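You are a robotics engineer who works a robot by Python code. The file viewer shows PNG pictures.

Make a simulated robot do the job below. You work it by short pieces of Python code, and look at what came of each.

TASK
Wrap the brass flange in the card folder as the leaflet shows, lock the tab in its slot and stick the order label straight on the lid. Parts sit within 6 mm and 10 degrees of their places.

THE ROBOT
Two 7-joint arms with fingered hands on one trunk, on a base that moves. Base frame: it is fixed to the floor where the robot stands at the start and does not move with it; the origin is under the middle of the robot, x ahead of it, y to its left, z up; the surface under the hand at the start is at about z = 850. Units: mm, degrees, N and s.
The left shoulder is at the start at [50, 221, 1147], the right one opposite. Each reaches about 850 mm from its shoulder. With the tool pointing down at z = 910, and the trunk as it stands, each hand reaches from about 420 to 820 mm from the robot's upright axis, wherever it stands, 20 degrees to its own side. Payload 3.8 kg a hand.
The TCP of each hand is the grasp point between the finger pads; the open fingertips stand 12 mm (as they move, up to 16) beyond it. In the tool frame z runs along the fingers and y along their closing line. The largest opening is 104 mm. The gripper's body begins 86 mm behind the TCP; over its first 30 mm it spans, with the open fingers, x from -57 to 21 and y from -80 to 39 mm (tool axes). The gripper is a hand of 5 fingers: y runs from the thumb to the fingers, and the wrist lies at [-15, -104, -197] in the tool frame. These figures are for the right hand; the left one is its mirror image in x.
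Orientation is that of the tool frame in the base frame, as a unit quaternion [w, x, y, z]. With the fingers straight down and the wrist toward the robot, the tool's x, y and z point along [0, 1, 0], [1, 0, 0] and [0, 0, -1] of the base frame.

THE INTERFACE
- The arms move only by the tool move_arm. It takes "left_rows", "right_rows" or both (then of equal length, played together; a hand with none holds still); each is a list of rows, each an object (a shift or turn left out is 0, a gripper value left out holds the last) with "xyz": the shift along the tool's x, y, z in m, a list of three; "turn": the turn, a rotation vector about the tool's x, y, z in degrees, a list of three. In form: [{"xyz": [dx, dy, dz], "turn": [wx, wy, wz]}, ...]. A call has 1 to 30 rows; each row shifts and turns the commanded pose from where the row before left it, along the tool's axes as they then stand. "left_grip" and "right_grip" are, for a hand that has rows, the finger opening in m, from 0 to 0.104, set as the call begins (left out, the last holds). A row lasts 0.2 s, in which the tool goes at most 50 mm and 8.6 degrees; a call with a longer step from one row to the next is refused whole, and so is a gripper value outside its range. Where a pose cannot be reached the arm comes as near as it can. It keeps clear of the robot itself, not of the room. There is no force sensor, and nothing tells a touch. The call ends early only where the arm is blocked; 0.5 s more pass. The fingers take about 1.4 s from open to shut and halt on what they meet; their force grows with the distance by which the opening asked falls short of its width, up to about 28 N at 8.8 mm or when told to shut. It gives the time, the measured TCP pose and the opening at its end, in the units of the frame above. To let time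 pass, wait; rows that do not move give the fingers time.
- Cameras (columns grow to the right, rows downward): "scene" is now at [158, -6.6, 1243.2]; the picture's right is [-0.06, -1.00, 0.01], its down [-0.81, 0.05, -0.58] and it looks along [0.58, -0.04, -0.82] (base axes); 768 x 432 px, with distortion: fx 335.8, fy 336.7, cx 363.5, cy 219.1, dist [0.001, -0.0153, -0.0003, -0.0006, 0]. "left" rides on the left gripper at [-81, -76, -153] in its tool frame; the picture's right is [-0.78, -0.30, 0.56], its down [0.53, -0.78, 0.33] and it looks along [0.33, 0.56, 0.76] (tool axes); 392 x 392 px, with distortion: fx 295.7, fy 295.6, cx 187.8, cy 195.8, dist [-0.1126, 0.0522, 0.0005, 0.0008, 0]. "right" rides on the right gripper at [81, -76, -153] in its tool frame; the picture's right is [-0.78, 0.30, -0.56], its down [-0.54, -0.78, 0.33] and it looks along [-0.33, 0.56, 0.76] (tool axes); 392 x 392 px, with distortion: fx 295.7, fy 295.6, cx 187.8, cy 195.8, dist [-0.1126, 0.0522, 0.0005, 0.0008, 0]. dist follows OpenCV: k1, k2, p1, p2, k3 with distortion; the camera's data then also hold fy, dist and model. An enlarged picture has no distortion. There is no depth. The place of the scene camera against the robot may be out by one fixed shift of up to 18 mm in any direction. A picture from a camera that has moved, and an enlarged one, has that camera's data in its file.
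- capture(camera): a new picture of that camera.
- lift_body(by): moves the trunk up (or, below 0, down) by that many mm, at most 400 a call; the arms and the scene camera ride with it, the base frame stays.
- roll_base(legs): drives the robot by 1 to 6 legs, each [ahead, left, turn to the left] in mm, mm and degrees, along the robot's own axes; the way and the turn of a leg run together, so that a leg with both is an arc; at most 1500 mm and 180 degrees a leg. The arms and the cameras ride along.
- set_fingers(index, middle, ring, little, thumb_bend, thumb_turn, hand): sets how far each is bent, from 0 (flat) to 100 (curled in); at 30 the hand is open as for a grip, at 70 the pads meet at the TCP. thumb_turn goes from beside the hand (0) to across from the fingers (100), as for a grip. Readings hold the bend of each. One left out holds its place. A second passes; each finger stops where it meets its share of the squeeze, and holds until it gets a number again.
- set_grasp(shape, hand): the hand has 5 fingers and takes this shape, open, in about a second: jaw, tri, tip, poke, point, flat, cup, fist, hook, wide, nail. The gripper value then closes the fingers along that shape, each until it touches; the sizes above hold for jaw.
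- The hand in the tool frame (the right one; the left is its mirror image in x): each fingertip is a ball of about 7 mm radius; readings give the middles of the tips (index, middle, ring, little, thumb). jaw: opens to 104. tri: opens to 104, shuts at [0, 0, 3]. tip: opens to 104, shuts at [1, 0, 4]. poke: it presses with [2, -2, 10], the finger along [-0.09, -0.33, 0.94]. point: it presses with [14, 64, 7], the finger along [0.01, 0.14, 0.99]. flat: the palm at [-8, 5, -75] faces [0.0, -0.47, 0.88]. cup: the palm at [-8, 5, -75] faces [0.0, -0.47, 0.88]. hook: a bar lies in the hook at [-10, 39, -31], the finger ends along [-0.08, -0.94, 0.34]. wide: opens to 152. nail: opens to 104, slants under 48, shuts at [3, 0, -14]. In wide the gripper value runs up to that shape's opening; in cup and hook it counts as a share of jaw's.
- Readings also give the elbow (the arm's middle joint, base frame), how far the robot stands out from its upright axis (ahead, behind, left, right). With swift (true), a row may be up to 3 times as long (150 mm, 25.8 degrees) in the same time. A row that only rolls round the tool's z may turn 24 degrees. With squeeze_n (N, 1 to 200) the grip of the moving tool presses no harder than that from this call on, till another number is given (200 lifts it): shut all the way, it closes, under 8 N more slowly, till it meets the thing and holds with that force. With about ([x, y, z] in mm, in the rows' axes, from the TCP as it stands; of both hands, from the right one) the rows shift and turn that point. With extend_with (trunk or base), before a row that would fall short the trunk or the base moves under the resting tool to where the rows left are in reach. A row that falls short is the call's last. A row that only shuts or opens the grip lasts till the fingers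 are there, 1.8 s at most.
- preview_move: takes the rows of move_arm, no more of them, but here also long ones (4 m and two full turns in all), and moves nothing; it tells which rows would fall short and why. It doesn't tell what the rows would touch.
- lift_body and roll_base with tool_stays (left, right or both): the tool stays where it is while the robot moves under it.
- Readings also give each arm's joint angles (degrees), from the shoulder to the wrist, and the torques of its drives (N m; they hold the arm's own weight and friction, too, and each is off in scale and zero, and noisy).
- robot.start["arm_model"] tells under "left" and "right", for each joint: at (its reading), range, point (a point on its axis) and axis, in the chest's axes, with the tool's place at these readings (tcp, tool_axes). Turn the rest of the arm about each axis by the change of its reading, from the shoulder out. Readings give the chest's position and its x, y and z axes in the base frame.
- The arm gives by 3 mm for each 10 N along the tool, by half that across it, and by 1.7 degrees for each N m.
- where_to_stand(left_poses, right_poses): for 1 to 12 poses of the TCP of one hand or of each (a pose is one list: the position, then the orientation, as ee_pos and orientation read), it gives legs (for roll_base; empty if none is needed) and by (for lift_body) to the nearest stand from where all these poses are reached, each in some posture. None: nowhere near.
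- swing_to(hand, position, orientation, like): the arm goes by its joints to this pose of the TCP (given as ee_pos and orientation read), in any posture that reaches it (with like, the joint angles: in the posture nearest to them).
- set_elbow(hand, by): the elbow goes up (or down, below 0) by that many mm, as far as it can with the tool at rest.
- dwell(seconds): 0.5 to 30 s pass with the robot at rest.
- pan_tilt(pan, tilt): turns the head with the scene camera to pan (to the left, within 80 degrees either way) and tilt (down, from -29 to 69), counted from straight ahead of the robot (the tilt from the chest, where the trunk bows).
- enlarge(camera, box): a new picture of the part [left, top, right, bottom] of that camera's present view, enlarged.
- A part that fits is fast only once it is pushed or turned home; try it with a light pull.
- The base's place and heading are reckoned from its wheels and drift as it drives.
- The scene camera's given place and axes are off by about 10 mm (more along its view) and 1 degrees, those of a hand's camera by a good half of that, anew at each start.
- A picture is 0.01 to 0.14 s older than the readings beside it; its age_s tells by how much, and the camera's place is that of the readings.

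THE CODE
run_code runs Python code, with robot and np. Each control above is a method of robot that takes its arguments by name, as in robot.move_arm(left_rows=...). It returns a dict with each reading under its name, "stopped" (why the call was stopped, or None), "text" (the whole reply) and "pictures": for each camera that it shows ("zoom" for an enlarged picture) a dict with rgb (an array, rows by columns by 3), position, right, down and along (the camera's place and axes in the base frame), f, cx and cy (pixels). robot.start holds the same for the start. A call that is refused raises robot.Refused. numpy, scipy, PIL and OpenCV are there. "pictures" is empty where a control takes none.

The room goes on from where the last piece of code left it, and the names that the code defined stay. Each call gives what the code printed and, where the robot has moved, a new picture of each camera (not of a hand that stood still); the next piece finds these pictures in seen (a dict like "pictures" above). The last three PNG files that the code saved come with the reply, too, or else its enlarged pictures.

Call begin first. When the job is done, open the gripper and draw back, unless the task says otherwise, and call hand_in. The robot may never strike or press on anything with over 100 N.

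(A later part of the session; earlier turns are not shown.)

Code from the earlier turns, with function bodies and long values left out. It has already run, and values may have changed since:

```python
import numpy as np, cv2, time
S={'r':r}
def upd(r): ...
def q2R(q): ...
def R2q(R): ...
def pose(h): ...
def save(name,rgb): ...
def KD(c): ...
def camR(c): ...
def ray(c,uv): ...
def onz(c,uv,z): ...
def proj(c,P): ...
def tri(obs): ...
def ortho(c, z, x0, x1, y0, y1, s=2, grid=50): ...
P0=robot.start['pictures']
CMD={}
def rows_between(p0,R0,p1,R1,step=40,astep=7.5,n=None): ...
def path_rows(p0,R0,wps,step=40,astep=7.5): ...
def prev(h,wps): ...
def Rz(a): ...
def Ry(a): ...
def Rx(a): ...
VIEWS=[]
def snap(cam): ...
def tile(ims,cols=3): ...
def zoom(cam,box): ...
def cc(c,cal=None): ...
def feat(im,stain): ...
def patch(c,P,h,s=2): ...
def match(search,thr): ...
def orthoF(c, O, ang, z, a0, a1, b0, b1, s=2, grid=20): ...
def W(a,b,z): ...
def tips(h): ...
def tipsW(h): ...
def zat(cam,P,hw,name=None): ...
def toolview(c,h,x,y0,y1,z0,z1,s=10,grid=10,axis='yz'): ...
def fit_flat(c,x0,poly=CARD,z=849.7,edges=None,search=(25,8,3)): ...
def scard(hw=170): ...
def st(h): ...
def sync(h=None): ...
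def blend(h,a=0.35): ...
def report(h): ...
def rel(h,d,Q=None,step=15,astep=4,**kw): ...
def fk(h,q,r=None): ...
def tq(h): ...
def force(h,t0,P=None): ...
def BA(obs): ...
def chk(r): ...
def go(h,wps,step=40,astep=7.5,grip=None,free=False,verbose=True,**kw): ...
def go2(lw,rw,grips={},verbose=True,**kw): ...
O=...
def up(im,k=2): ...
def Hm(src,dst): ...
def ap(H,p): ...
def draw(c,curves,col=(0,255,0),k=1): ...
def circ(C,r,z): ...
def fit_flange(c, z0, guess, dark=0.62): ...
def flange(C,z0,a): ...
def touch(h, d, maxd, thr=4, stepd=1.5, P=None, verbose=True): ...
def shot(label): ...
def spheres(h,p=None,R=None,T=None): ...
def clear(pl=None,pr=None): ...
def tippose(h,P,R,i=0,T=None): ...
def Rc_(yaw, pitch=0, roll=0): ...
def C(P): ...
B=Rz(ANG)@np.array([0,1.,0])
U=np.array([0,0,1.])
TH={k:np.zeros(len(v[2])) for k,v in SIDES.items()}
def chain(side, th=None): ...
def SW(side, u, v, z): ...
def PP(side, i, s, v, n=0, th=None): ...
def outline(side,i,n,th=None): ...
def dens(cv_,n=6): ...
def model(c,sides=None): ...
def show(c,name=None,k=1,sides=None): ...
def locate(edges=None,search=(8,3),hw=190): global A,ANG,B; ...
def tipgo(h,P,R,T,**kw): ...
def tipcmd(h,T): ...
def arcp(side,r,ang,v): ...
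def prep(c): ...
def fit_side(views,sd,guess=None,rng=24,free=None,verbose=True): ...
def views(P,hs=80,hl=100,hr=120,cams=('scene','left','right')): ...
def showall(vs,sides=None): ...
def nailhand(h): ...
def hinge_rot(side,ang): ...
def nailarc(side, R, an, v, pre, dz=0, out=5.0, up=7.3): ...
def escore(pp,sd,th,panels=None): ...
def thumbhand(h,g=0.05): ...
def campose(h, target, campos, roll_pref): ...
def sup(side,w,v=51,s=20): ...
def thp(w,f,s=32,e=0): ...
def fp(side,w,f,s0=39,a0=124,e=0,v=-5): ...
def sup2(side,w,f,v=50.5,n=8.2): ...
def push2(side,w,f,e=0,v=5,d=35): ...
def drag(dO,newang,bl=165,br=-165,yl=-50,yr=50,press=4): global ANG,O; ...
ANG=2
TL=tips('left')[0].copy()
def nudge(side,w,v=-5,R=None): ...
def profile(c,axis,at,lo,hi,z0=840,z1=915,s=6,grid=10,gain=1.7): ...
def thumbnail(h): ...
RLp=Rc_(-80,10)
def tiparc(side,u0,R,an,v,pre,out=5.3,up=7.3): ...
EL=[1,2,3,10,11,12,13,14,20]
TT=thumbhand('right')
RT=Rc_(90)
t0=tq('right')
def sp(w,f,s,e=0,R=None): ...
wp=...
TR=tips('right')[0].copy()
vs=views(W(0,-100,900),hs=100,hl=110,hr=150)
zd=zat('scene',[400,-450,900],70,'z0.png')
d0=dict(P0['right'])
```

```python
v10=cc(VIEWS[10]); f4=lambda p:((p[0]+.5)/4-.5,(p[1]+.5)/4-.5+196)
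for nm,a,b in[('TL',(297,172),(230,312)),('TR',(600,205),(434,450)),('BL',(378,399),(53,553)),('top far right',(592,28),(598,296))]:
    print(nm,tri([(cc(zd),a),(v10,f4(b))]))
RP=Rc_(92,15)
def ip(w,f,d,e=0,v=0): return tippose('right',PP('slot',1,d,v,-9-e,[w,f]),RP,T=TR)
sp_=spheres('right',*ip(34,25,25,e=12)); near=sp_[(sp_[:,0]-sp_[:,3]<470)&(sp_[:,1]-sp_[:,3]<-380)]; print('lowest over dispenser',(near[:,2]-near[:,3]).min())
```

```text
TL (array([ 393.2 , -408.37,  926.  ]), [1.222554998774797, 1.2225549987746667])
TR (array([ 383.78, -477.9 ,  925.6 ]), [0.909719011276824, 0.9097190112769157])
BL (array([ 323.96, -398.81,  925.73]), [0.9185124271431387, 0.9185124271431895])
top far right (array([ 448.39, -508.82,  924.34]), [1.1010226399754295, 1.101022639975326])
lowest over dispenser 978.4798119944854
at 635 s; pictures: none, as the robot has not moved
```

```python
tipgo('right',W(0,-185,1000),RP,TR,free=True,verbose=False); tipgo('right',W(0,-165,915),RP,TR,free=True,verbose=False)
go('right',[ip(34,25,28,e=14)],free=True); t0=tq('right')
go('right',[ip(w,f,d) for w,f,d in[(34,25,26),(44,27,24),(54,28,22),(64,29,20),(74,30,20),(84,32,20),(91,36,20),(91,48,20)]],step=12)
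print(C(tipsW('right')[0]),C(tipcmd('right',TR)),Rz(-ANG)@force('right',t0,tipsW('right')[0]))
vs=views(W(0,-50,900),hs=100,hl=110,hr=150); fit_side(vs,'slot',[88,46],rng=8); showall(vs,['slot'])
```

```text
right at [ 511.8 -293.6  874. ] err [ 2.1 -0.   1.3] ang [-0.1  0.2 -0.2] q [74.3, 38.9, -64.9, 54.4, 121.5, -80.8, -86.2]
right at [ 508.4 -211.9  904.1] err [-0.6 -1.   3.2] ang [ 0.3  0.  -0.1] q [76.3, 35.2, -66.2, 62.8, 119.4, -74.5, -75.4]
[ -0.01 -53.35 918.48] [ -0.   -50.   917.61] [-0.46 -6.72  2.07]
slot [91.  38.5] score 307
at 641 s; pictures: scene, right, zs0.png, zh.png
```

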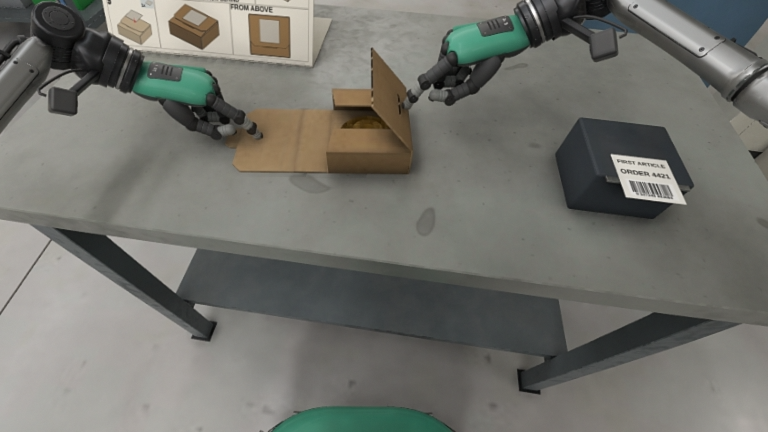

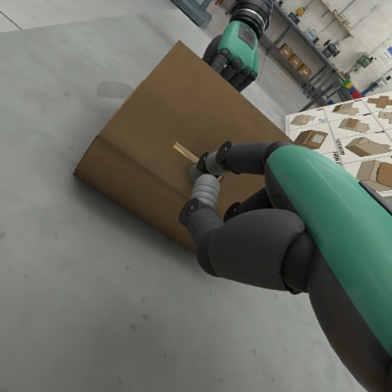

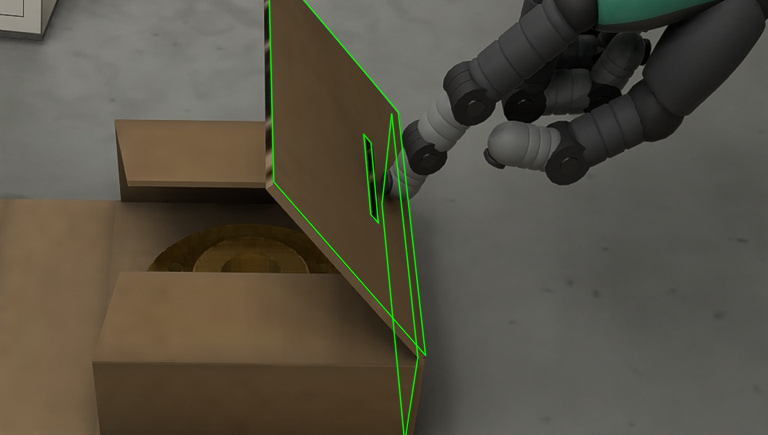

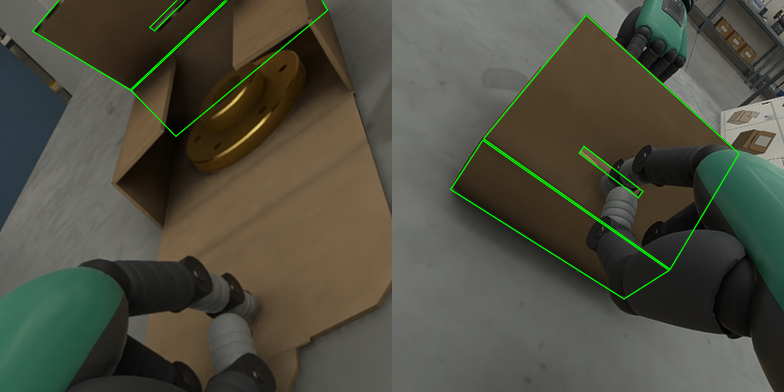

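```python
go('right',[ip(90,40,19,v=-36)],step=10,verbose=False)
go('right',[ip(90,f,d,v=-36) for f,d in[(44,28),(52,36),(62,40),(72,40),(82,38),(90,36),(94,34)]],step=10)
print(C(tipsW('right')[0]),C(tipcmd('right',TR)),Rz(-ANG)@force('right',t0,tipsW('right')[0]))
z=locate(edges=EL,search=(6,3))
vs=views(W(0,-30,890),hs=90,hl=110,hr=130); fit_side(vs,'slot',[88,88],rng=8); showall(vs,['slot'])
```

```text
right at [ 472.6 -190.1  891.4] err [-0.1 -3.4  3.8] ang [0.8 0.  0.2] q [72.4, 39.9, -67.0, 75.6, 118.6, -67.9, -70.7]
[-36.26 -26.24 911.77] [-36.   -25.46 904.31] [-0.76 -3.84  4.  ]
fit [477.39 -96.77  -4.21] n 67 / 81 med 0.250797100976128
slot [96.  73.5] score 194
at 645 s; pictures: scene, right, zs0.png, zh.png
```

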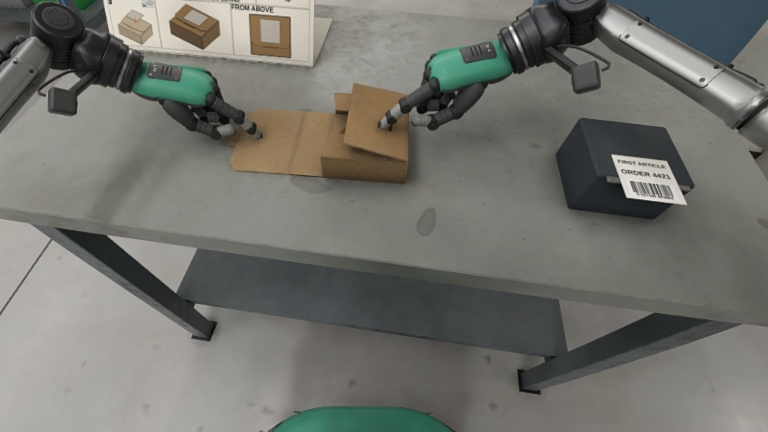

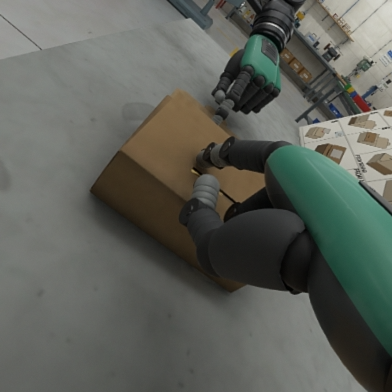

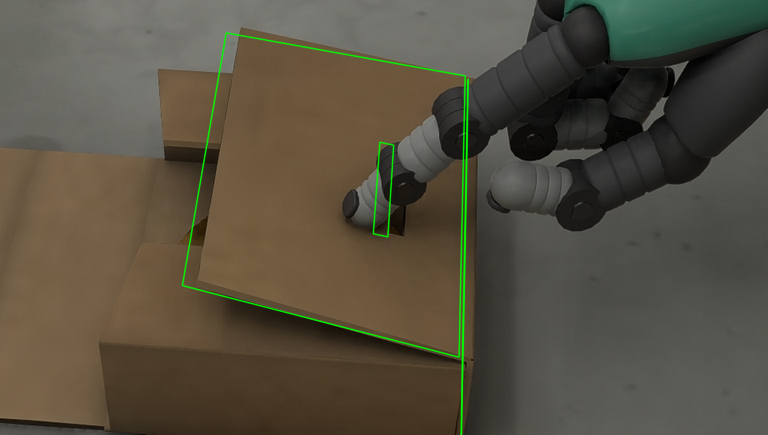

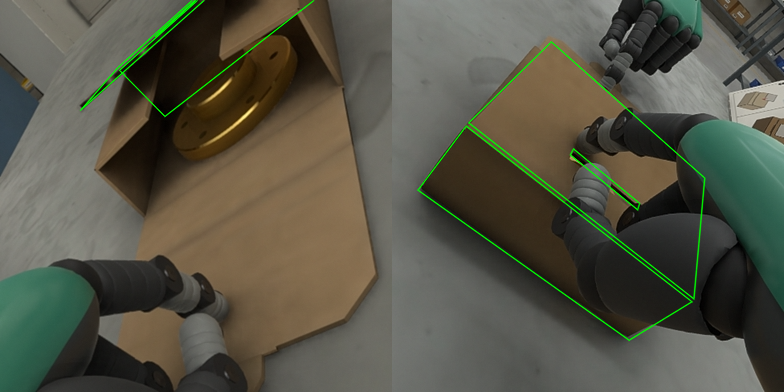

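```python
print(C(tipsW('right')[0]))
for i in range(3):
    rel('right',-U*3.5+B*0.7,verbose=False); print(C(tipsW('right')[0]),Rz(-ANG)@force('right',t0,tipsW('right')[0]))
z=locate(edges=EL,search=(4,3))
zs=zat('scene',W(-50,-10,885),64); TH['slot'][:]=[90,88]; show(zs,'z0.png',sides=['slot','near'])
save('t.png',profile(zs,'a',-71.5,-70,70,s=9))
```

```text
[-19.45 -31.07 911.77]
[-18.98 -19.87 910.17] [-0.62 -1.26  3.99]
[-20.7  -23.71 903.57] [-0.6   0.97  5.82]
[-19.28 -25.69 904.04] [-1.41 -0.15 13.3 ]
fit [477.21 -97.13  -4.27] n 68 / 81 med 0.24611992240803404
at 647 s; pictures: scene, right, z0.png, t.png
```

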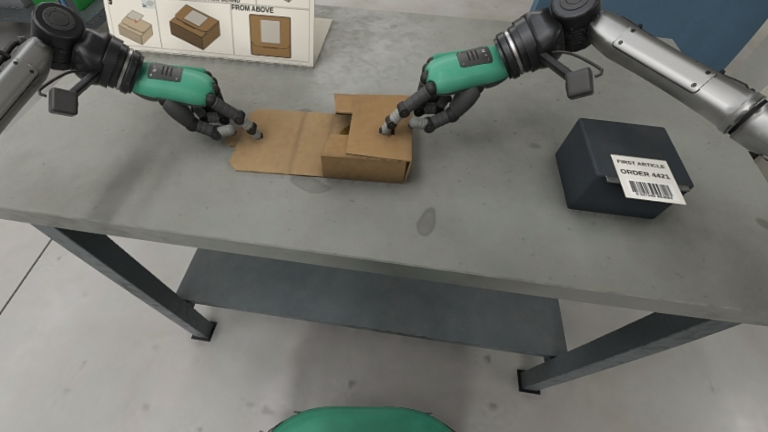

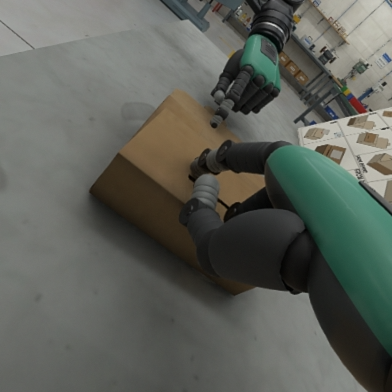

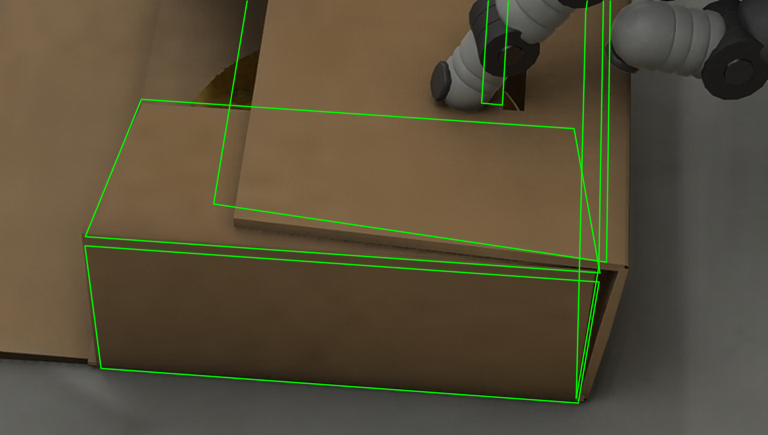

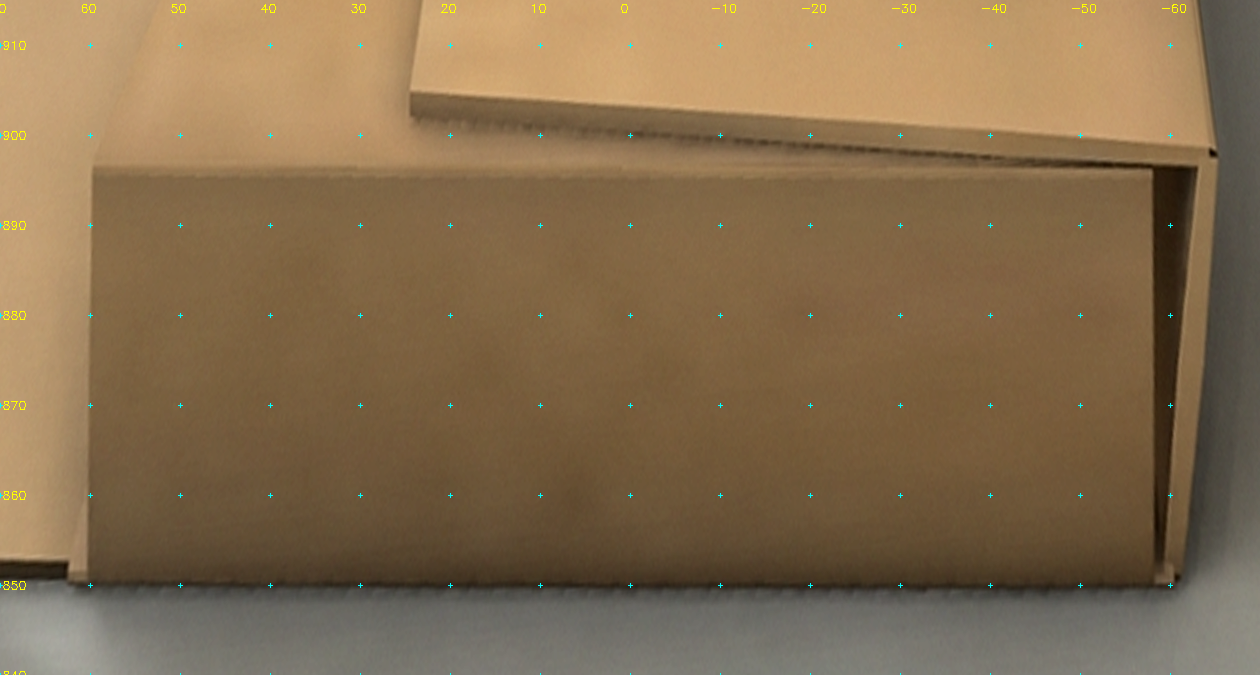

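```python
rel('right',B*8+U*1.5,step=3,verbose=False); print(C(tipsW('right')[0]),Rz(-ANG)@force('right',t0,tipsW('right')[0]))
zs=zat('scene',W(-50,-10,885),64); a=profile(zs,'a',-71.5,-70,70,s=6)
upd(robot.dwell(seconds=30))
zs=zat('scene',W(-50,-10,885),64); save('t.png',tile([a,profile(zs,'a',-71.5,-70,70,s=6)],2)); print(C(tipsW('right')[0]),Rz(-ANG)@force('right',t0,tipsW('right')[0]))
RP=Rc_(92,15)
go('right',[ip(w,f,36,e=e,v=-22) for w,f,e in[(88,88,0),(86,76,2),(80,66,4),(72,58,6),(62,52,10),(52,48,16),(44,45,25)]],step=15,free=True); upd(robot.dwell(seconds=0.5))
z=locate(edges=EL,search=(6,3))
vs=views(W(0,-70,900),hs=100,hl=110,hr=150); fit_side(vs,'slot',[52,56],rng=14); show(vs[0],'z0.png',sides=['slot'])
```

```text
[-17.71 -24.52 904.56] [-2.6  -3.8  15.45]
[-19.74 -18.68 902.03] [-1.65 -1.42 12.07]
right at [ 458.  -286.4  901.6] err [ 0.6 -0.9 -0.6] ang [ 0.1  0.2 -0. ] q [70.7, 54.4, -64.9, 81.6, 123.4, -69.9, -73.1]
fit [477.71 -97.09  -4.17] n 66 / 81 med 0.24728287055453751
slot [66.5 32.5] score 211
at 682 s; pictures: scene, right, t.png, z0.png
```

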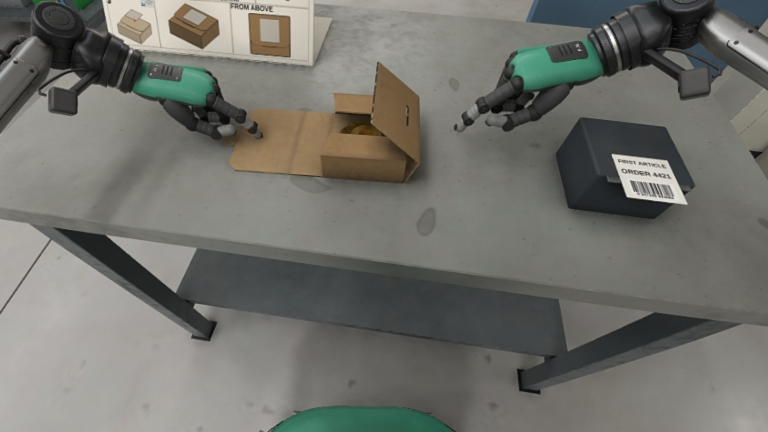

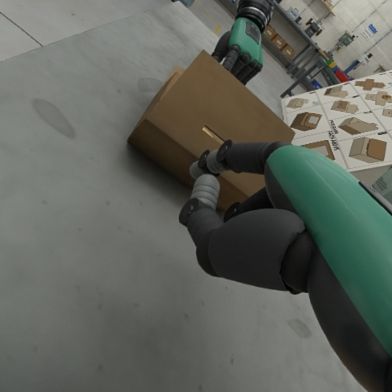

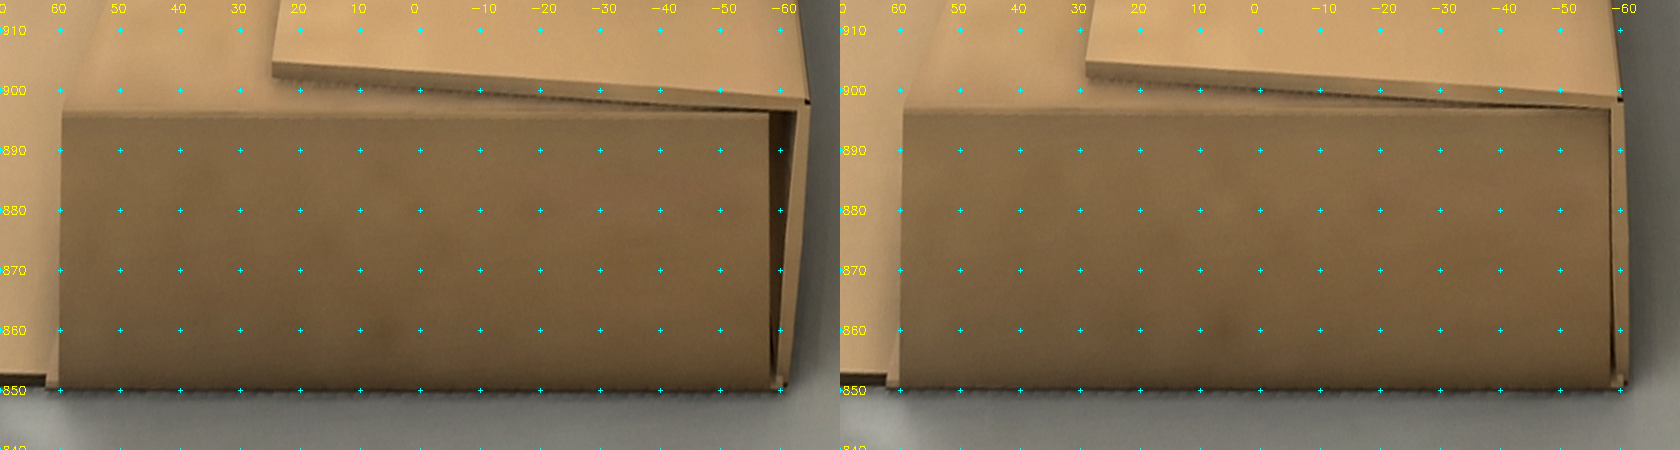

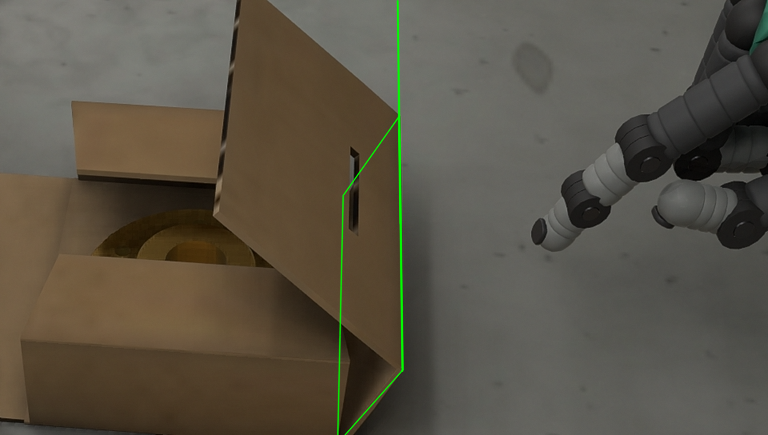

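```python
TH['slot']=np.array([66.,63.])
c=snap('scene'); save('s.png',up(c['rgb'],2) if 'up' in globals() else c['rgb'])
z=zat('scene',W(0,40,880),150); show(z,'zs.png')
print(pose('left'),pose('right'),CMD)
```

```text
(array([493.5, 141.6, 843.7]), array([[ 0.98,  0.17,  0.03],
       [ 0.18, -0.97, -0.19],
       [ 0.  ,  0.19, -0.98]])) (array([ 458. , -285.5,  902.7]), array([[-1.  ,  0.04,  0.01],
       [ 0.04,  0.97,  0.26],
       [ 0.  ,  0.26, -0.97]])) {'left': (array([493.22, 143.49, 839.18]), array([[ 0.98,  0.17,  0.03],
       [ 0.18, -0.97, -0.17],
       [ 0.  ,  0.17, -0.98]])), 'right': (array([ 457.59, -285.82,  902.02]), array([[-1.  ,  0.04,  0.01],
       [ 0.04,  0.97,  0.26],
       [ 0.  ,  0.26, -0.97]]))}
at 682 s; pictures: s.png, zs.png
```

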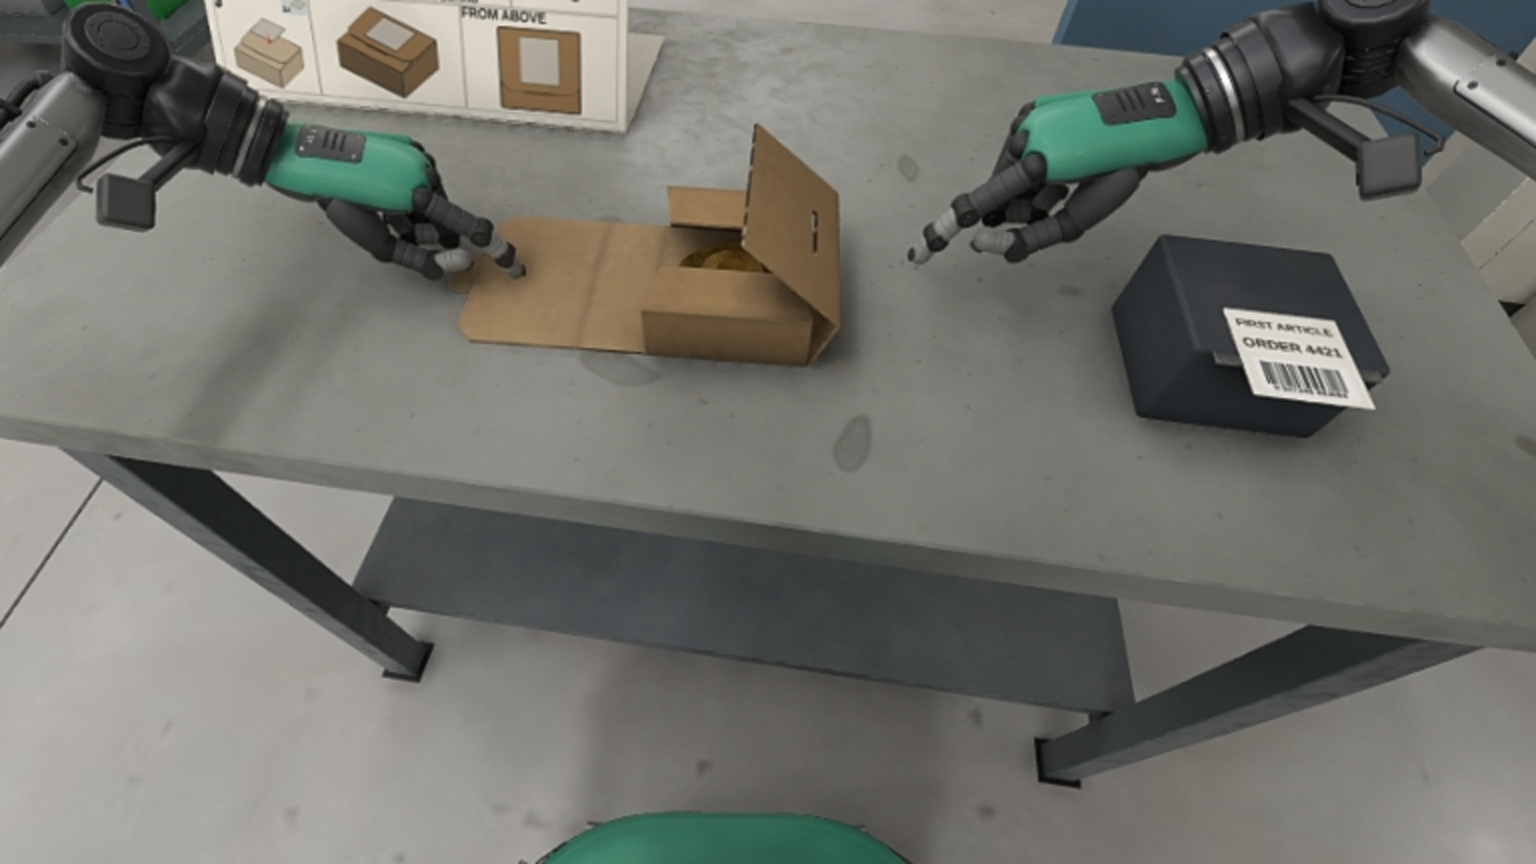

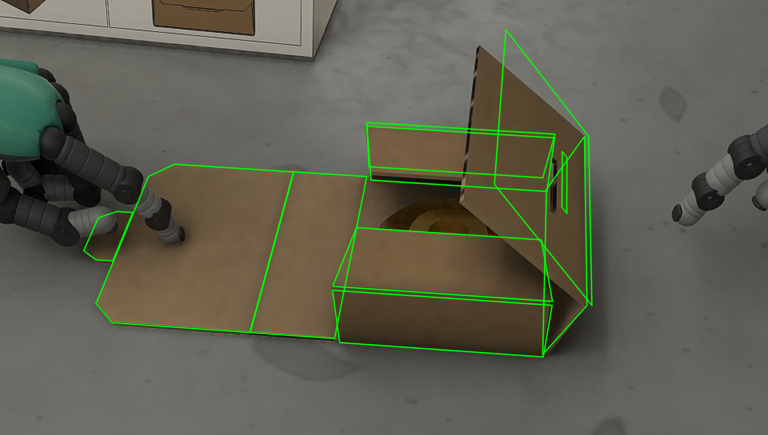

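```python
vs=views(W(0,-45,910),hs=80,hl=110,hr=140)
fit_side(vs,'slot',[68,72],rng=10)
showall(vs,['slot'])
save('pf.png',profile(vs[0],'a',-71.5,-80,100,z0=840,z1=970,s=5))
print(RP,TR)
```

```text
slot [69.  70.5] score 332
[[-1.    0.04  0.01]
 [ 0.04  0.97  0.26]
 [ 0.    0.26 -0.97]] [14.1 64.  -0.1]
at 682 s; pictures: zs0.png, zh.png, pf.png
```

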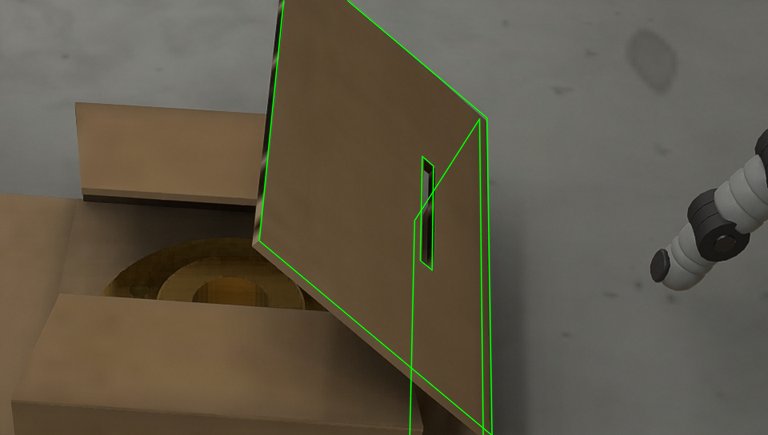

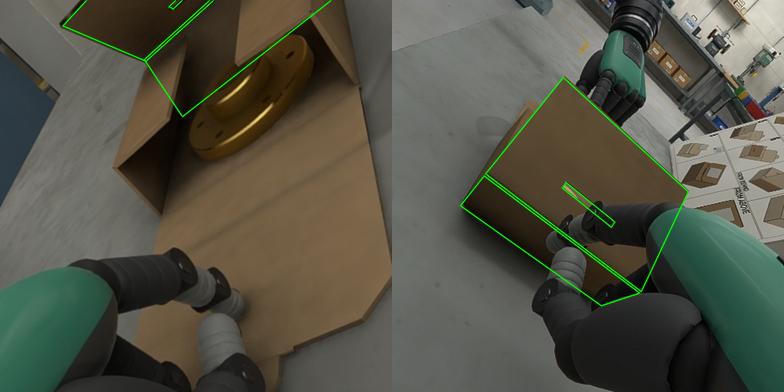

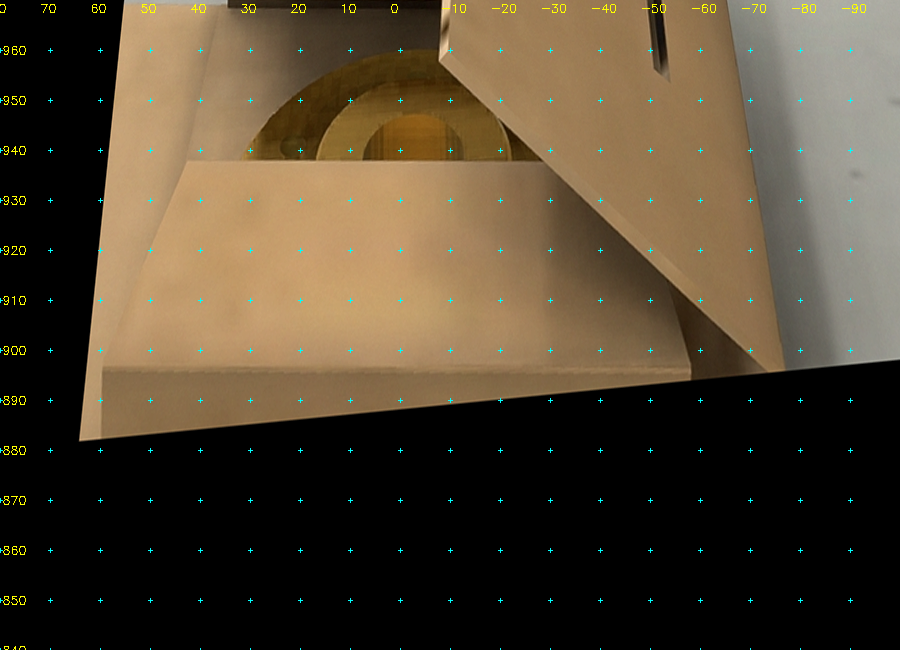

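```python
TR=tips('right')[0].copy(); print(TR)
go('right',[ip(69,70.5,19,25),ip(69,70.5,19,4)],step=20,free=True); t0=tq('right')
for f,e in[(74,0),(82,-2),(90,-3),(98,-4),(104,-5),(106,-6.5)]:
    go('right',[ip(69,f,19,e)],step=5,verbose=False)
    P=tipsW('right')[0]; print(f,e,np.round(C(P),1),np.round(C(tipcmd('right',TR)),1),np.round(force('right',t0,P),1))
z=zat('scene',W(0,-20,880),110); save('pf.png',profile(z,'a',-71.5,-80,100,z0=840,z1=950,s=5)); show(z,'zs.png',sides=[])
```

```text
[13.9 62.6  0.2]
right at [ 484.1 -228.6  901.2] err [ 0.  -0.   0.4] ang [-0.1 -0.4  0. ] q [72.8, 44.7, -65.7, 76.5, 118.8, -67.7, -69.3]
74 0 [  0.9 -66.5 913.4] [ -0.  -66.9 913.2] [ 0.2 -0.4  1.2]
82 -2 [ -0.1 -61.7 911.8] [ -0.  -63.4 909.9] [-0.1 -0.   1.7]
90 -3 [ -0.3 -61.  910.5] [ -0.  -61.1 907. ] [ 0.4 -0.5  3. ]
98 -4 [ -0.8 -58.5 907.6] [  0.  -59.3 903.8] [ 0.3 -0.9  4.5]
104 -5 [ -0.9 -56.5 904.8] [  0.  -58.3 900.9] [ 0.3 -0.8  6. ]
106 -6.5 [  0.4 -55.9 905.5] [  0.  -58.  898.8] [-0.  -0.5  7.1]
at 687 s; pictures: scene, right, pf.png, zs.png
```

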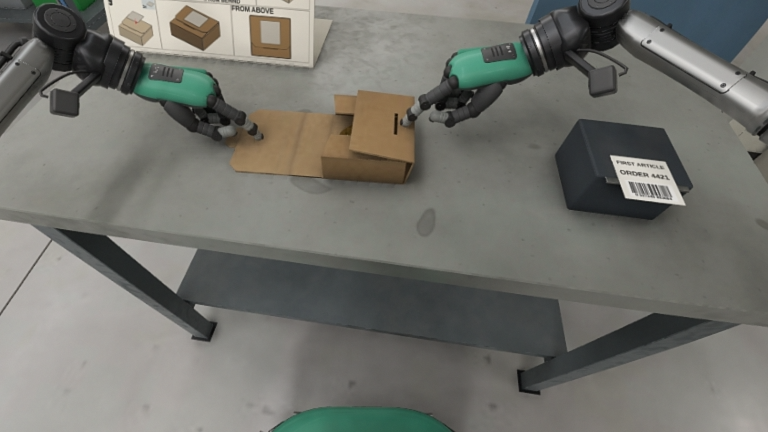

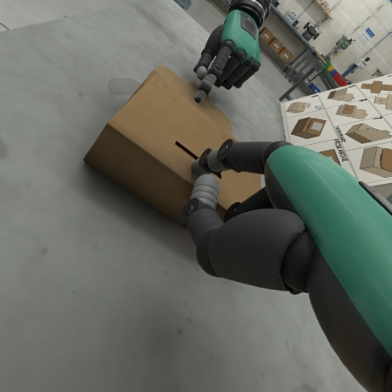

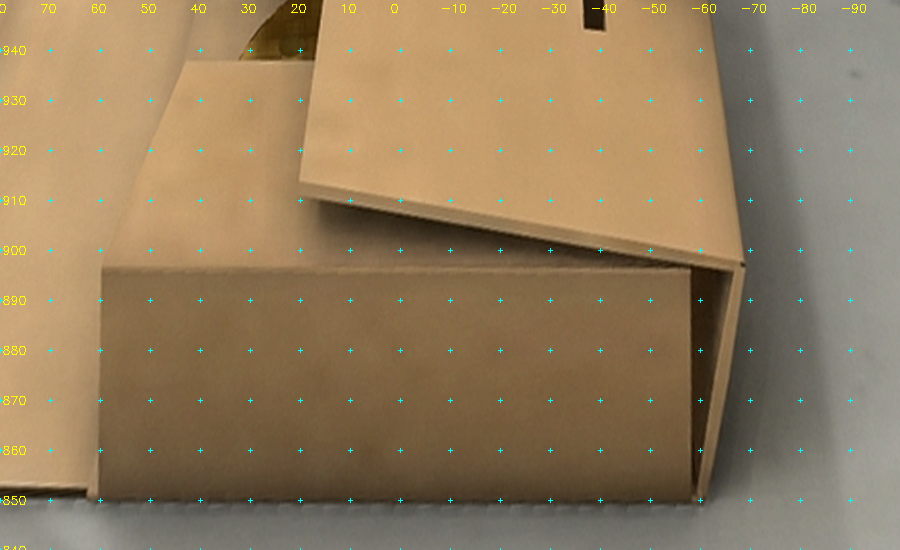

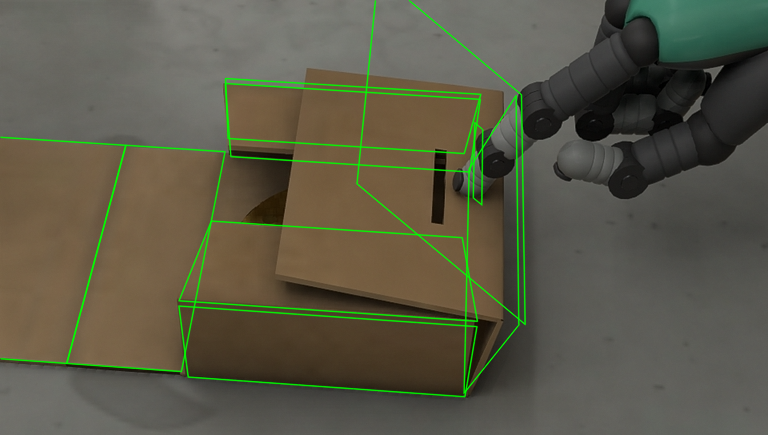

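```python
for d in[(-3,-1.5),(-3,-1.5),(-3,-1)]:
    rel('right',B*d[0]+U*d[1],step=3,verbose=False)
    P=tipsW('right')[0]; print(np.round(C(P),1),np.round(C(tipcmd('right',TR)),1),np.round(force('right',t0,P),1))
z=zat('scene',W(0,-20,880),110); save('pf.png',profile(z,'a',-71.5,-80,100,z0=840,z1=950,s=5))
```

```text
[  0.  -58.7 903.7] [  0.  -61.  897.3] [0.3 0.3 7.9]
[ -0.2 -62.7 903.2] [  0.  -64.  895.8] [ 0.2 -0.9  9. ]
[  0.5 -64.4 903.2] [  0.  -67.  894.8] [0.4 0.2 9.5]
at 690 s; pictures: scene, right, left, pf.png
```

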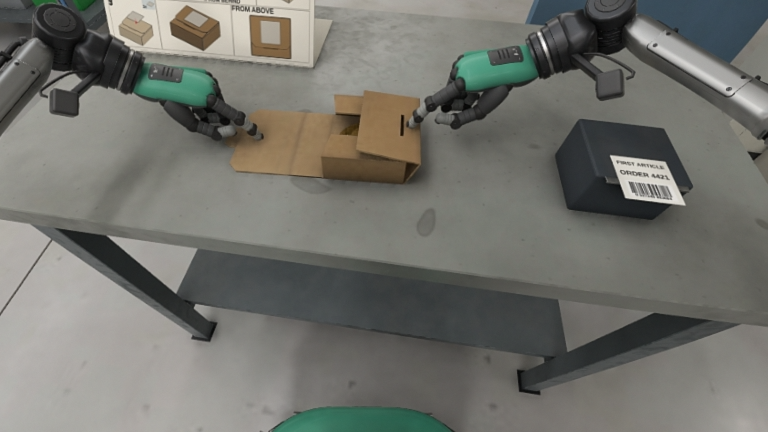

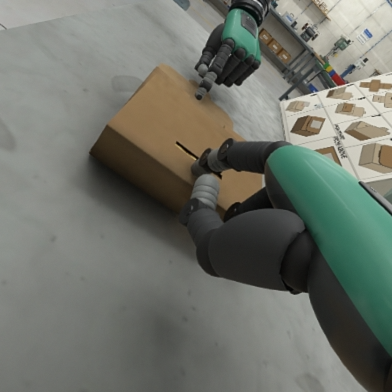

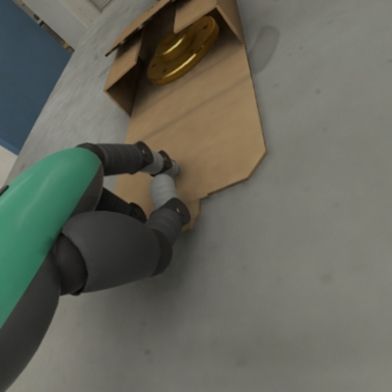

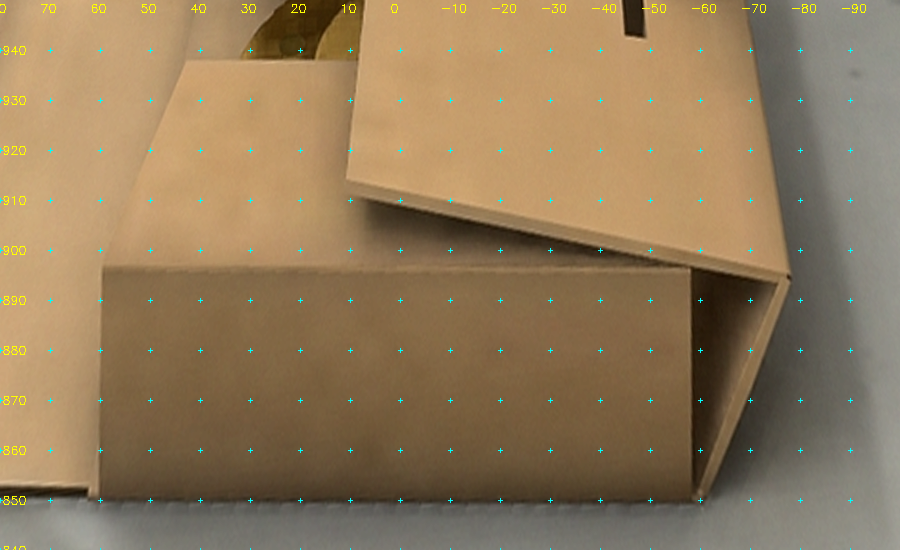

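```python
rel('right',B*-3.5+U*-1,step=3,verbose=False)
P=tipsW('right')[0]; print(np.round(C(P),1),np.round(force('right',t0,P),1))
z=zat('scene',W(0,-20,880),110); a=profile(z,'a',-71.5,-80,100,z0=840,z1=950,s=4)
upd(robot.dwell(seconds=30))
rel('right',U*15+B*1,step=4); rel('right',U*25-B*25,free=True)
upd(robot.dwell(seconds=2))
z=zat('scene',W(0,-20,880),110); b=profile(z,'a',-71.5,-80,100,z0=840,z1=950,s=4)
save('pf.png',np.vstack([a,b]))
```

```text
[  1.7 -68.9 901.4] [-0.   0.  10.5]
right at [ 484.2 -226.6  891.9] err [ 0.1  0.8 -0.8] ang [-0.2  0.2  0.1] q [72.1, 44.1, -66.2, 75.5, 119.0, -67.4, -70.1]
right at [ 483.1 -251.3  918.3] err [0.8 1.  0.6] ang [-0.2  0.2  0.1] q [73.5, 46.9, -64.3, 76.2, 120.0, -71.0, -69.8]
at 725 s; pictures: scene, right, left, pf.png
```

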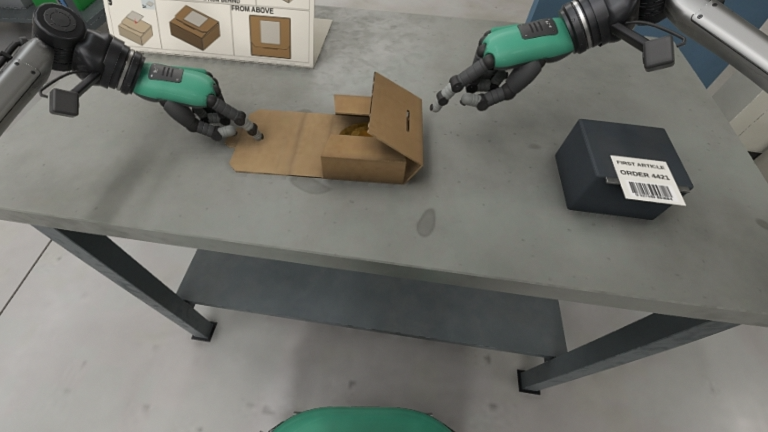

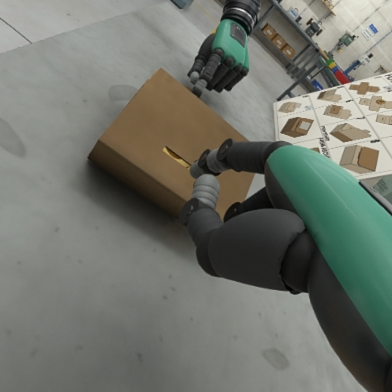

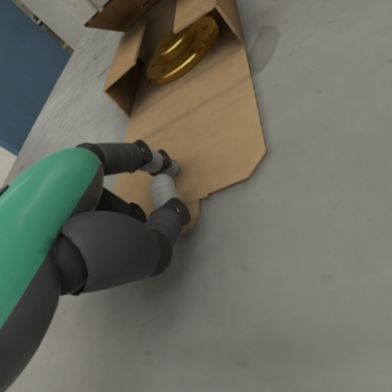

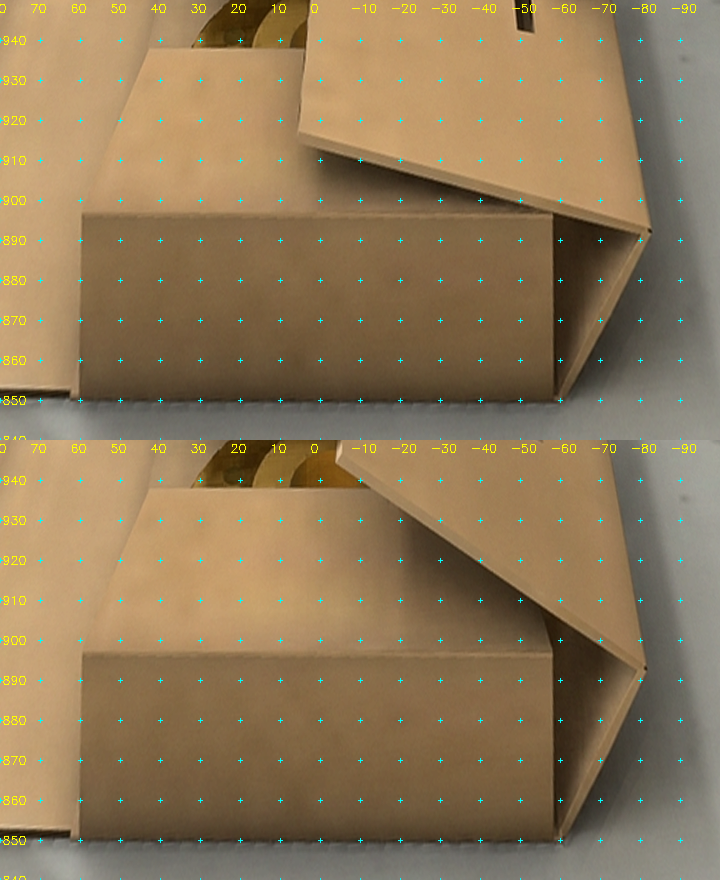

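```python
TH['slot']=np.array([64.,82.])
rel('left',U*25,step=6); rel('left',U*50+B*40,free=True)
TN=thumbnail('left')
z=locate(edges=EL,search=(4,2)); print(O,ANG); show(z,'zs.png')
print(S['r']['left_joint angles'])
```

```text
left at [493.5 141.7 864.4] err [ 0.3 -1.8  0.2] ang [0.2 0.1 0.1] q [53.4, 43.1, -33.7, 70.6, 97.4, -81.8, -70.6]
left at [495.1 182.2 912.7] err [-1.  -1.2 -1.5] ang [0.1 0.2 0. ] q [58.5, 45.6, -31.4, 67.6, 99.2, -88.8, -71.0]
[[ -5.  -12.1 -50.4]
 [  9.2  -4.6 -47.1]
 [ 24.   -7.1 -55.4]
 [ 36.2  -7.4 -60.4]
 [ -0.9 -29.6 -14.9]]
fit [477.41 -97.14  -4.23] n 70 / 81 med 0.25254840459950634
[477.41 -97.14 849.3 ] -4.23238653926645
[58.6, 45.5, -31.5, 67.3, 99.1, -88.9, -71.0]
at 735 s; pictures: scene, left, zs.png
```

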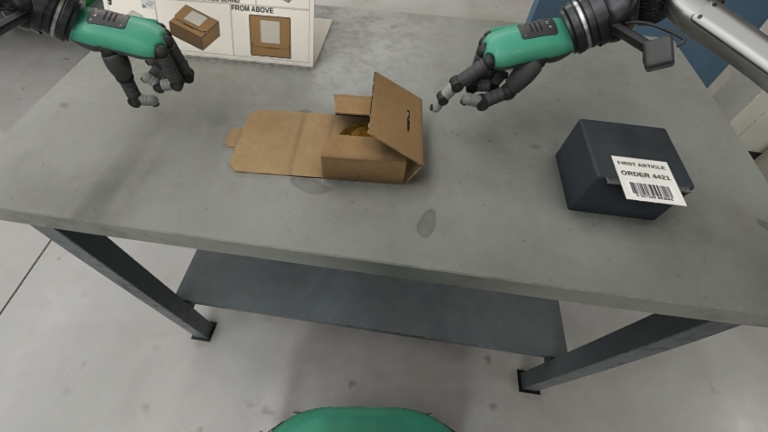

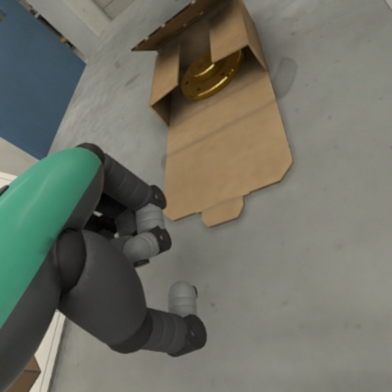

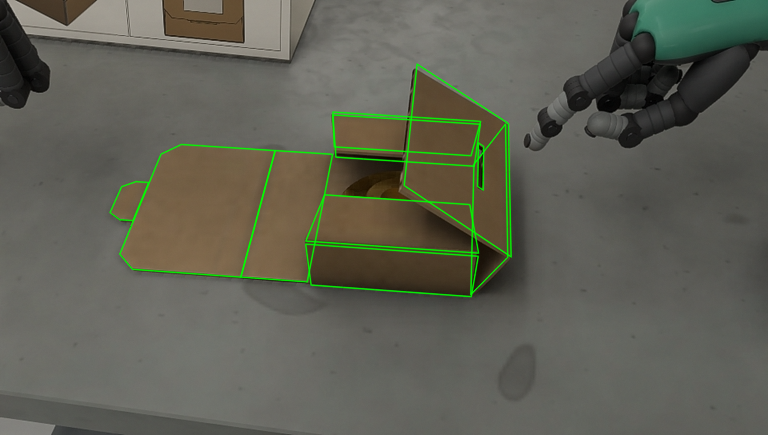

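```python
RLn=Rc_(-90)
L0=tippose('left',W(0,234,857),RLn,T=TN); L1=tippose('left',W(0,203,868),RLn,T=TN)
for yaw in(20,35,50,65):
  for pit in(10,25):
    for a,b in[(-45,185),(-55,190),(-40,165)]:
        Rp=tippose('right',W(a,b,859),Rc_(yaw,pit),T=TR)
        sp=spheres('right',*Rp); 
        # distance to the box (as a block)
        Cc=np.array([C(s[:3]) for s in sp]); lo=np.array([-72,-80,850]); hi=np.array([72,60,897])
        db=(np.linalg.norm(np.maximum(0,np.maximum(lo-Cc,Cc-hi)),axis=1)-sp[:,3]).min()
        print(yaw,pit,a,b,clear(L0,Rp)[0],clear(L1,Rp)[0],round(db,1))
Rp=tippose('right',W(-45,185,859),Rc_(35,15),T=TR)
print(prev('right',[(Rp[0]+U*120,Rp[1]),Rp])['text'])
print(prev('left',[(L0[0]+U*20,L0[1]),L0,L1])['text'])
```

```text
20 10 -45 185 24.4 30.6 40.5
20 10 -55 190 34.0 38.5 48.5
20 10 -40 165 20.0 24.8 19.9
20 25 -45 185 24.4 30.6 40.3
20 25 -55 190 34.0 38.5 47.8
20 25 -40 165 19.9 25.1 19.8
35 10 -45 185 24.4 26.7 30.4
35 10 -55 190 34.0 32.2 36.3
35 10 -40 165 20.0 24.1 10.3
35 25 -45 185 24.4 30.6 24.5
35 25 -55 190 34.0 38.1 32.9
35 25 -40 165 19.9 25.1 6.7
50 10 -45 185 24.1 12.1 24.6
50 10 -55 190 34.0 15.1 29.5
50 10 -40 165 20.0 22.5 5.2
50 25 -45 185 24.4 18.6 7.8
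50 25 -55 190 33.9 21.4 12.6
50 25 -40 165 19.9 24.8 -7.0
65 10 -45 185 22.5 -0.4 24.8
65 10 -55 190 26.0 -2.3 29.5
65 10 -40 165 19.9 13.9 6.4
65 25 -45 185 23.5 6.5 2.7
65 25 -55 190 30.9 5.1 7.3
65 25 -40 165 19.9 20.3 -7.0
every row is in reach
right fingertips at the last pose, as now bent (base frame): [[446.0, 90.0, 859.0], [387.0, 29.0, 895.0], [392.0, 13.0, 899.0], [397.0, 2.0, 904.0], [411.0, 74.0, 876.0]]
every row is in reach
left fingertips at the last pose, as now bent (base frame): [[488.0, 88.0, 904.0], [501.0, 79.0, 901.0], [517.0, 81.0, 909.0], [529.0, 81.0, 915.0], [493.0, 106.0, 869.0]]
at 735 s; pictures: scene
```

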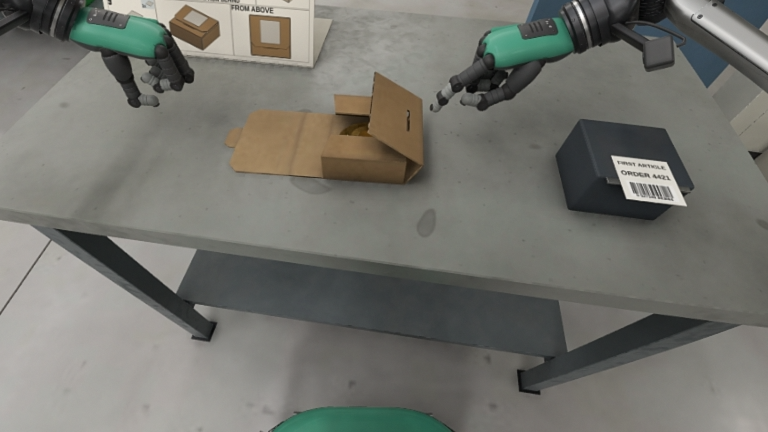

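```python
RPin=Rc_(35,10)
wps=[tippose('right',W(-10,-100,1000),RP,T=TR),tippose('right',W(-50,40,1010),Rc_(60,10),T=TR),tippose('right',W(-42,188,960),RPin,T=TR),tippose('right',W(-42,188,875),RPin,T=TR)]
print(prev('right',wps)['text'])
for w in wps: print(clear(None,w)[0])
go('right',wps,step=30,astep=6,free=True)
print(np.round(C(tipsW('right')[0]),1),tips('right')[0])
```

```text
every row is in reach
right fingertips at the last pose, as now bent (base frame): [[449.0, 93.0, 875.0], [393.0, 34.0, 918.0], [398.0, 18.0, 923.0], [404.0, 7.0, 928.0], [416.0, 77.0, 896.0]]
341.7
209.6
60.8
87.4
right at [404.7  51.8 864.4] err [1.2 1.8 0.1] ang [-0.2 -0.3 -0. ] q [80.4, 12.6, -91.7, 100.6, 29.2, -65.6, 68.3]
[-41.3 189.9 874.9] [14.  62.3  0.3]
at 739 s; pictures: scene, right
```

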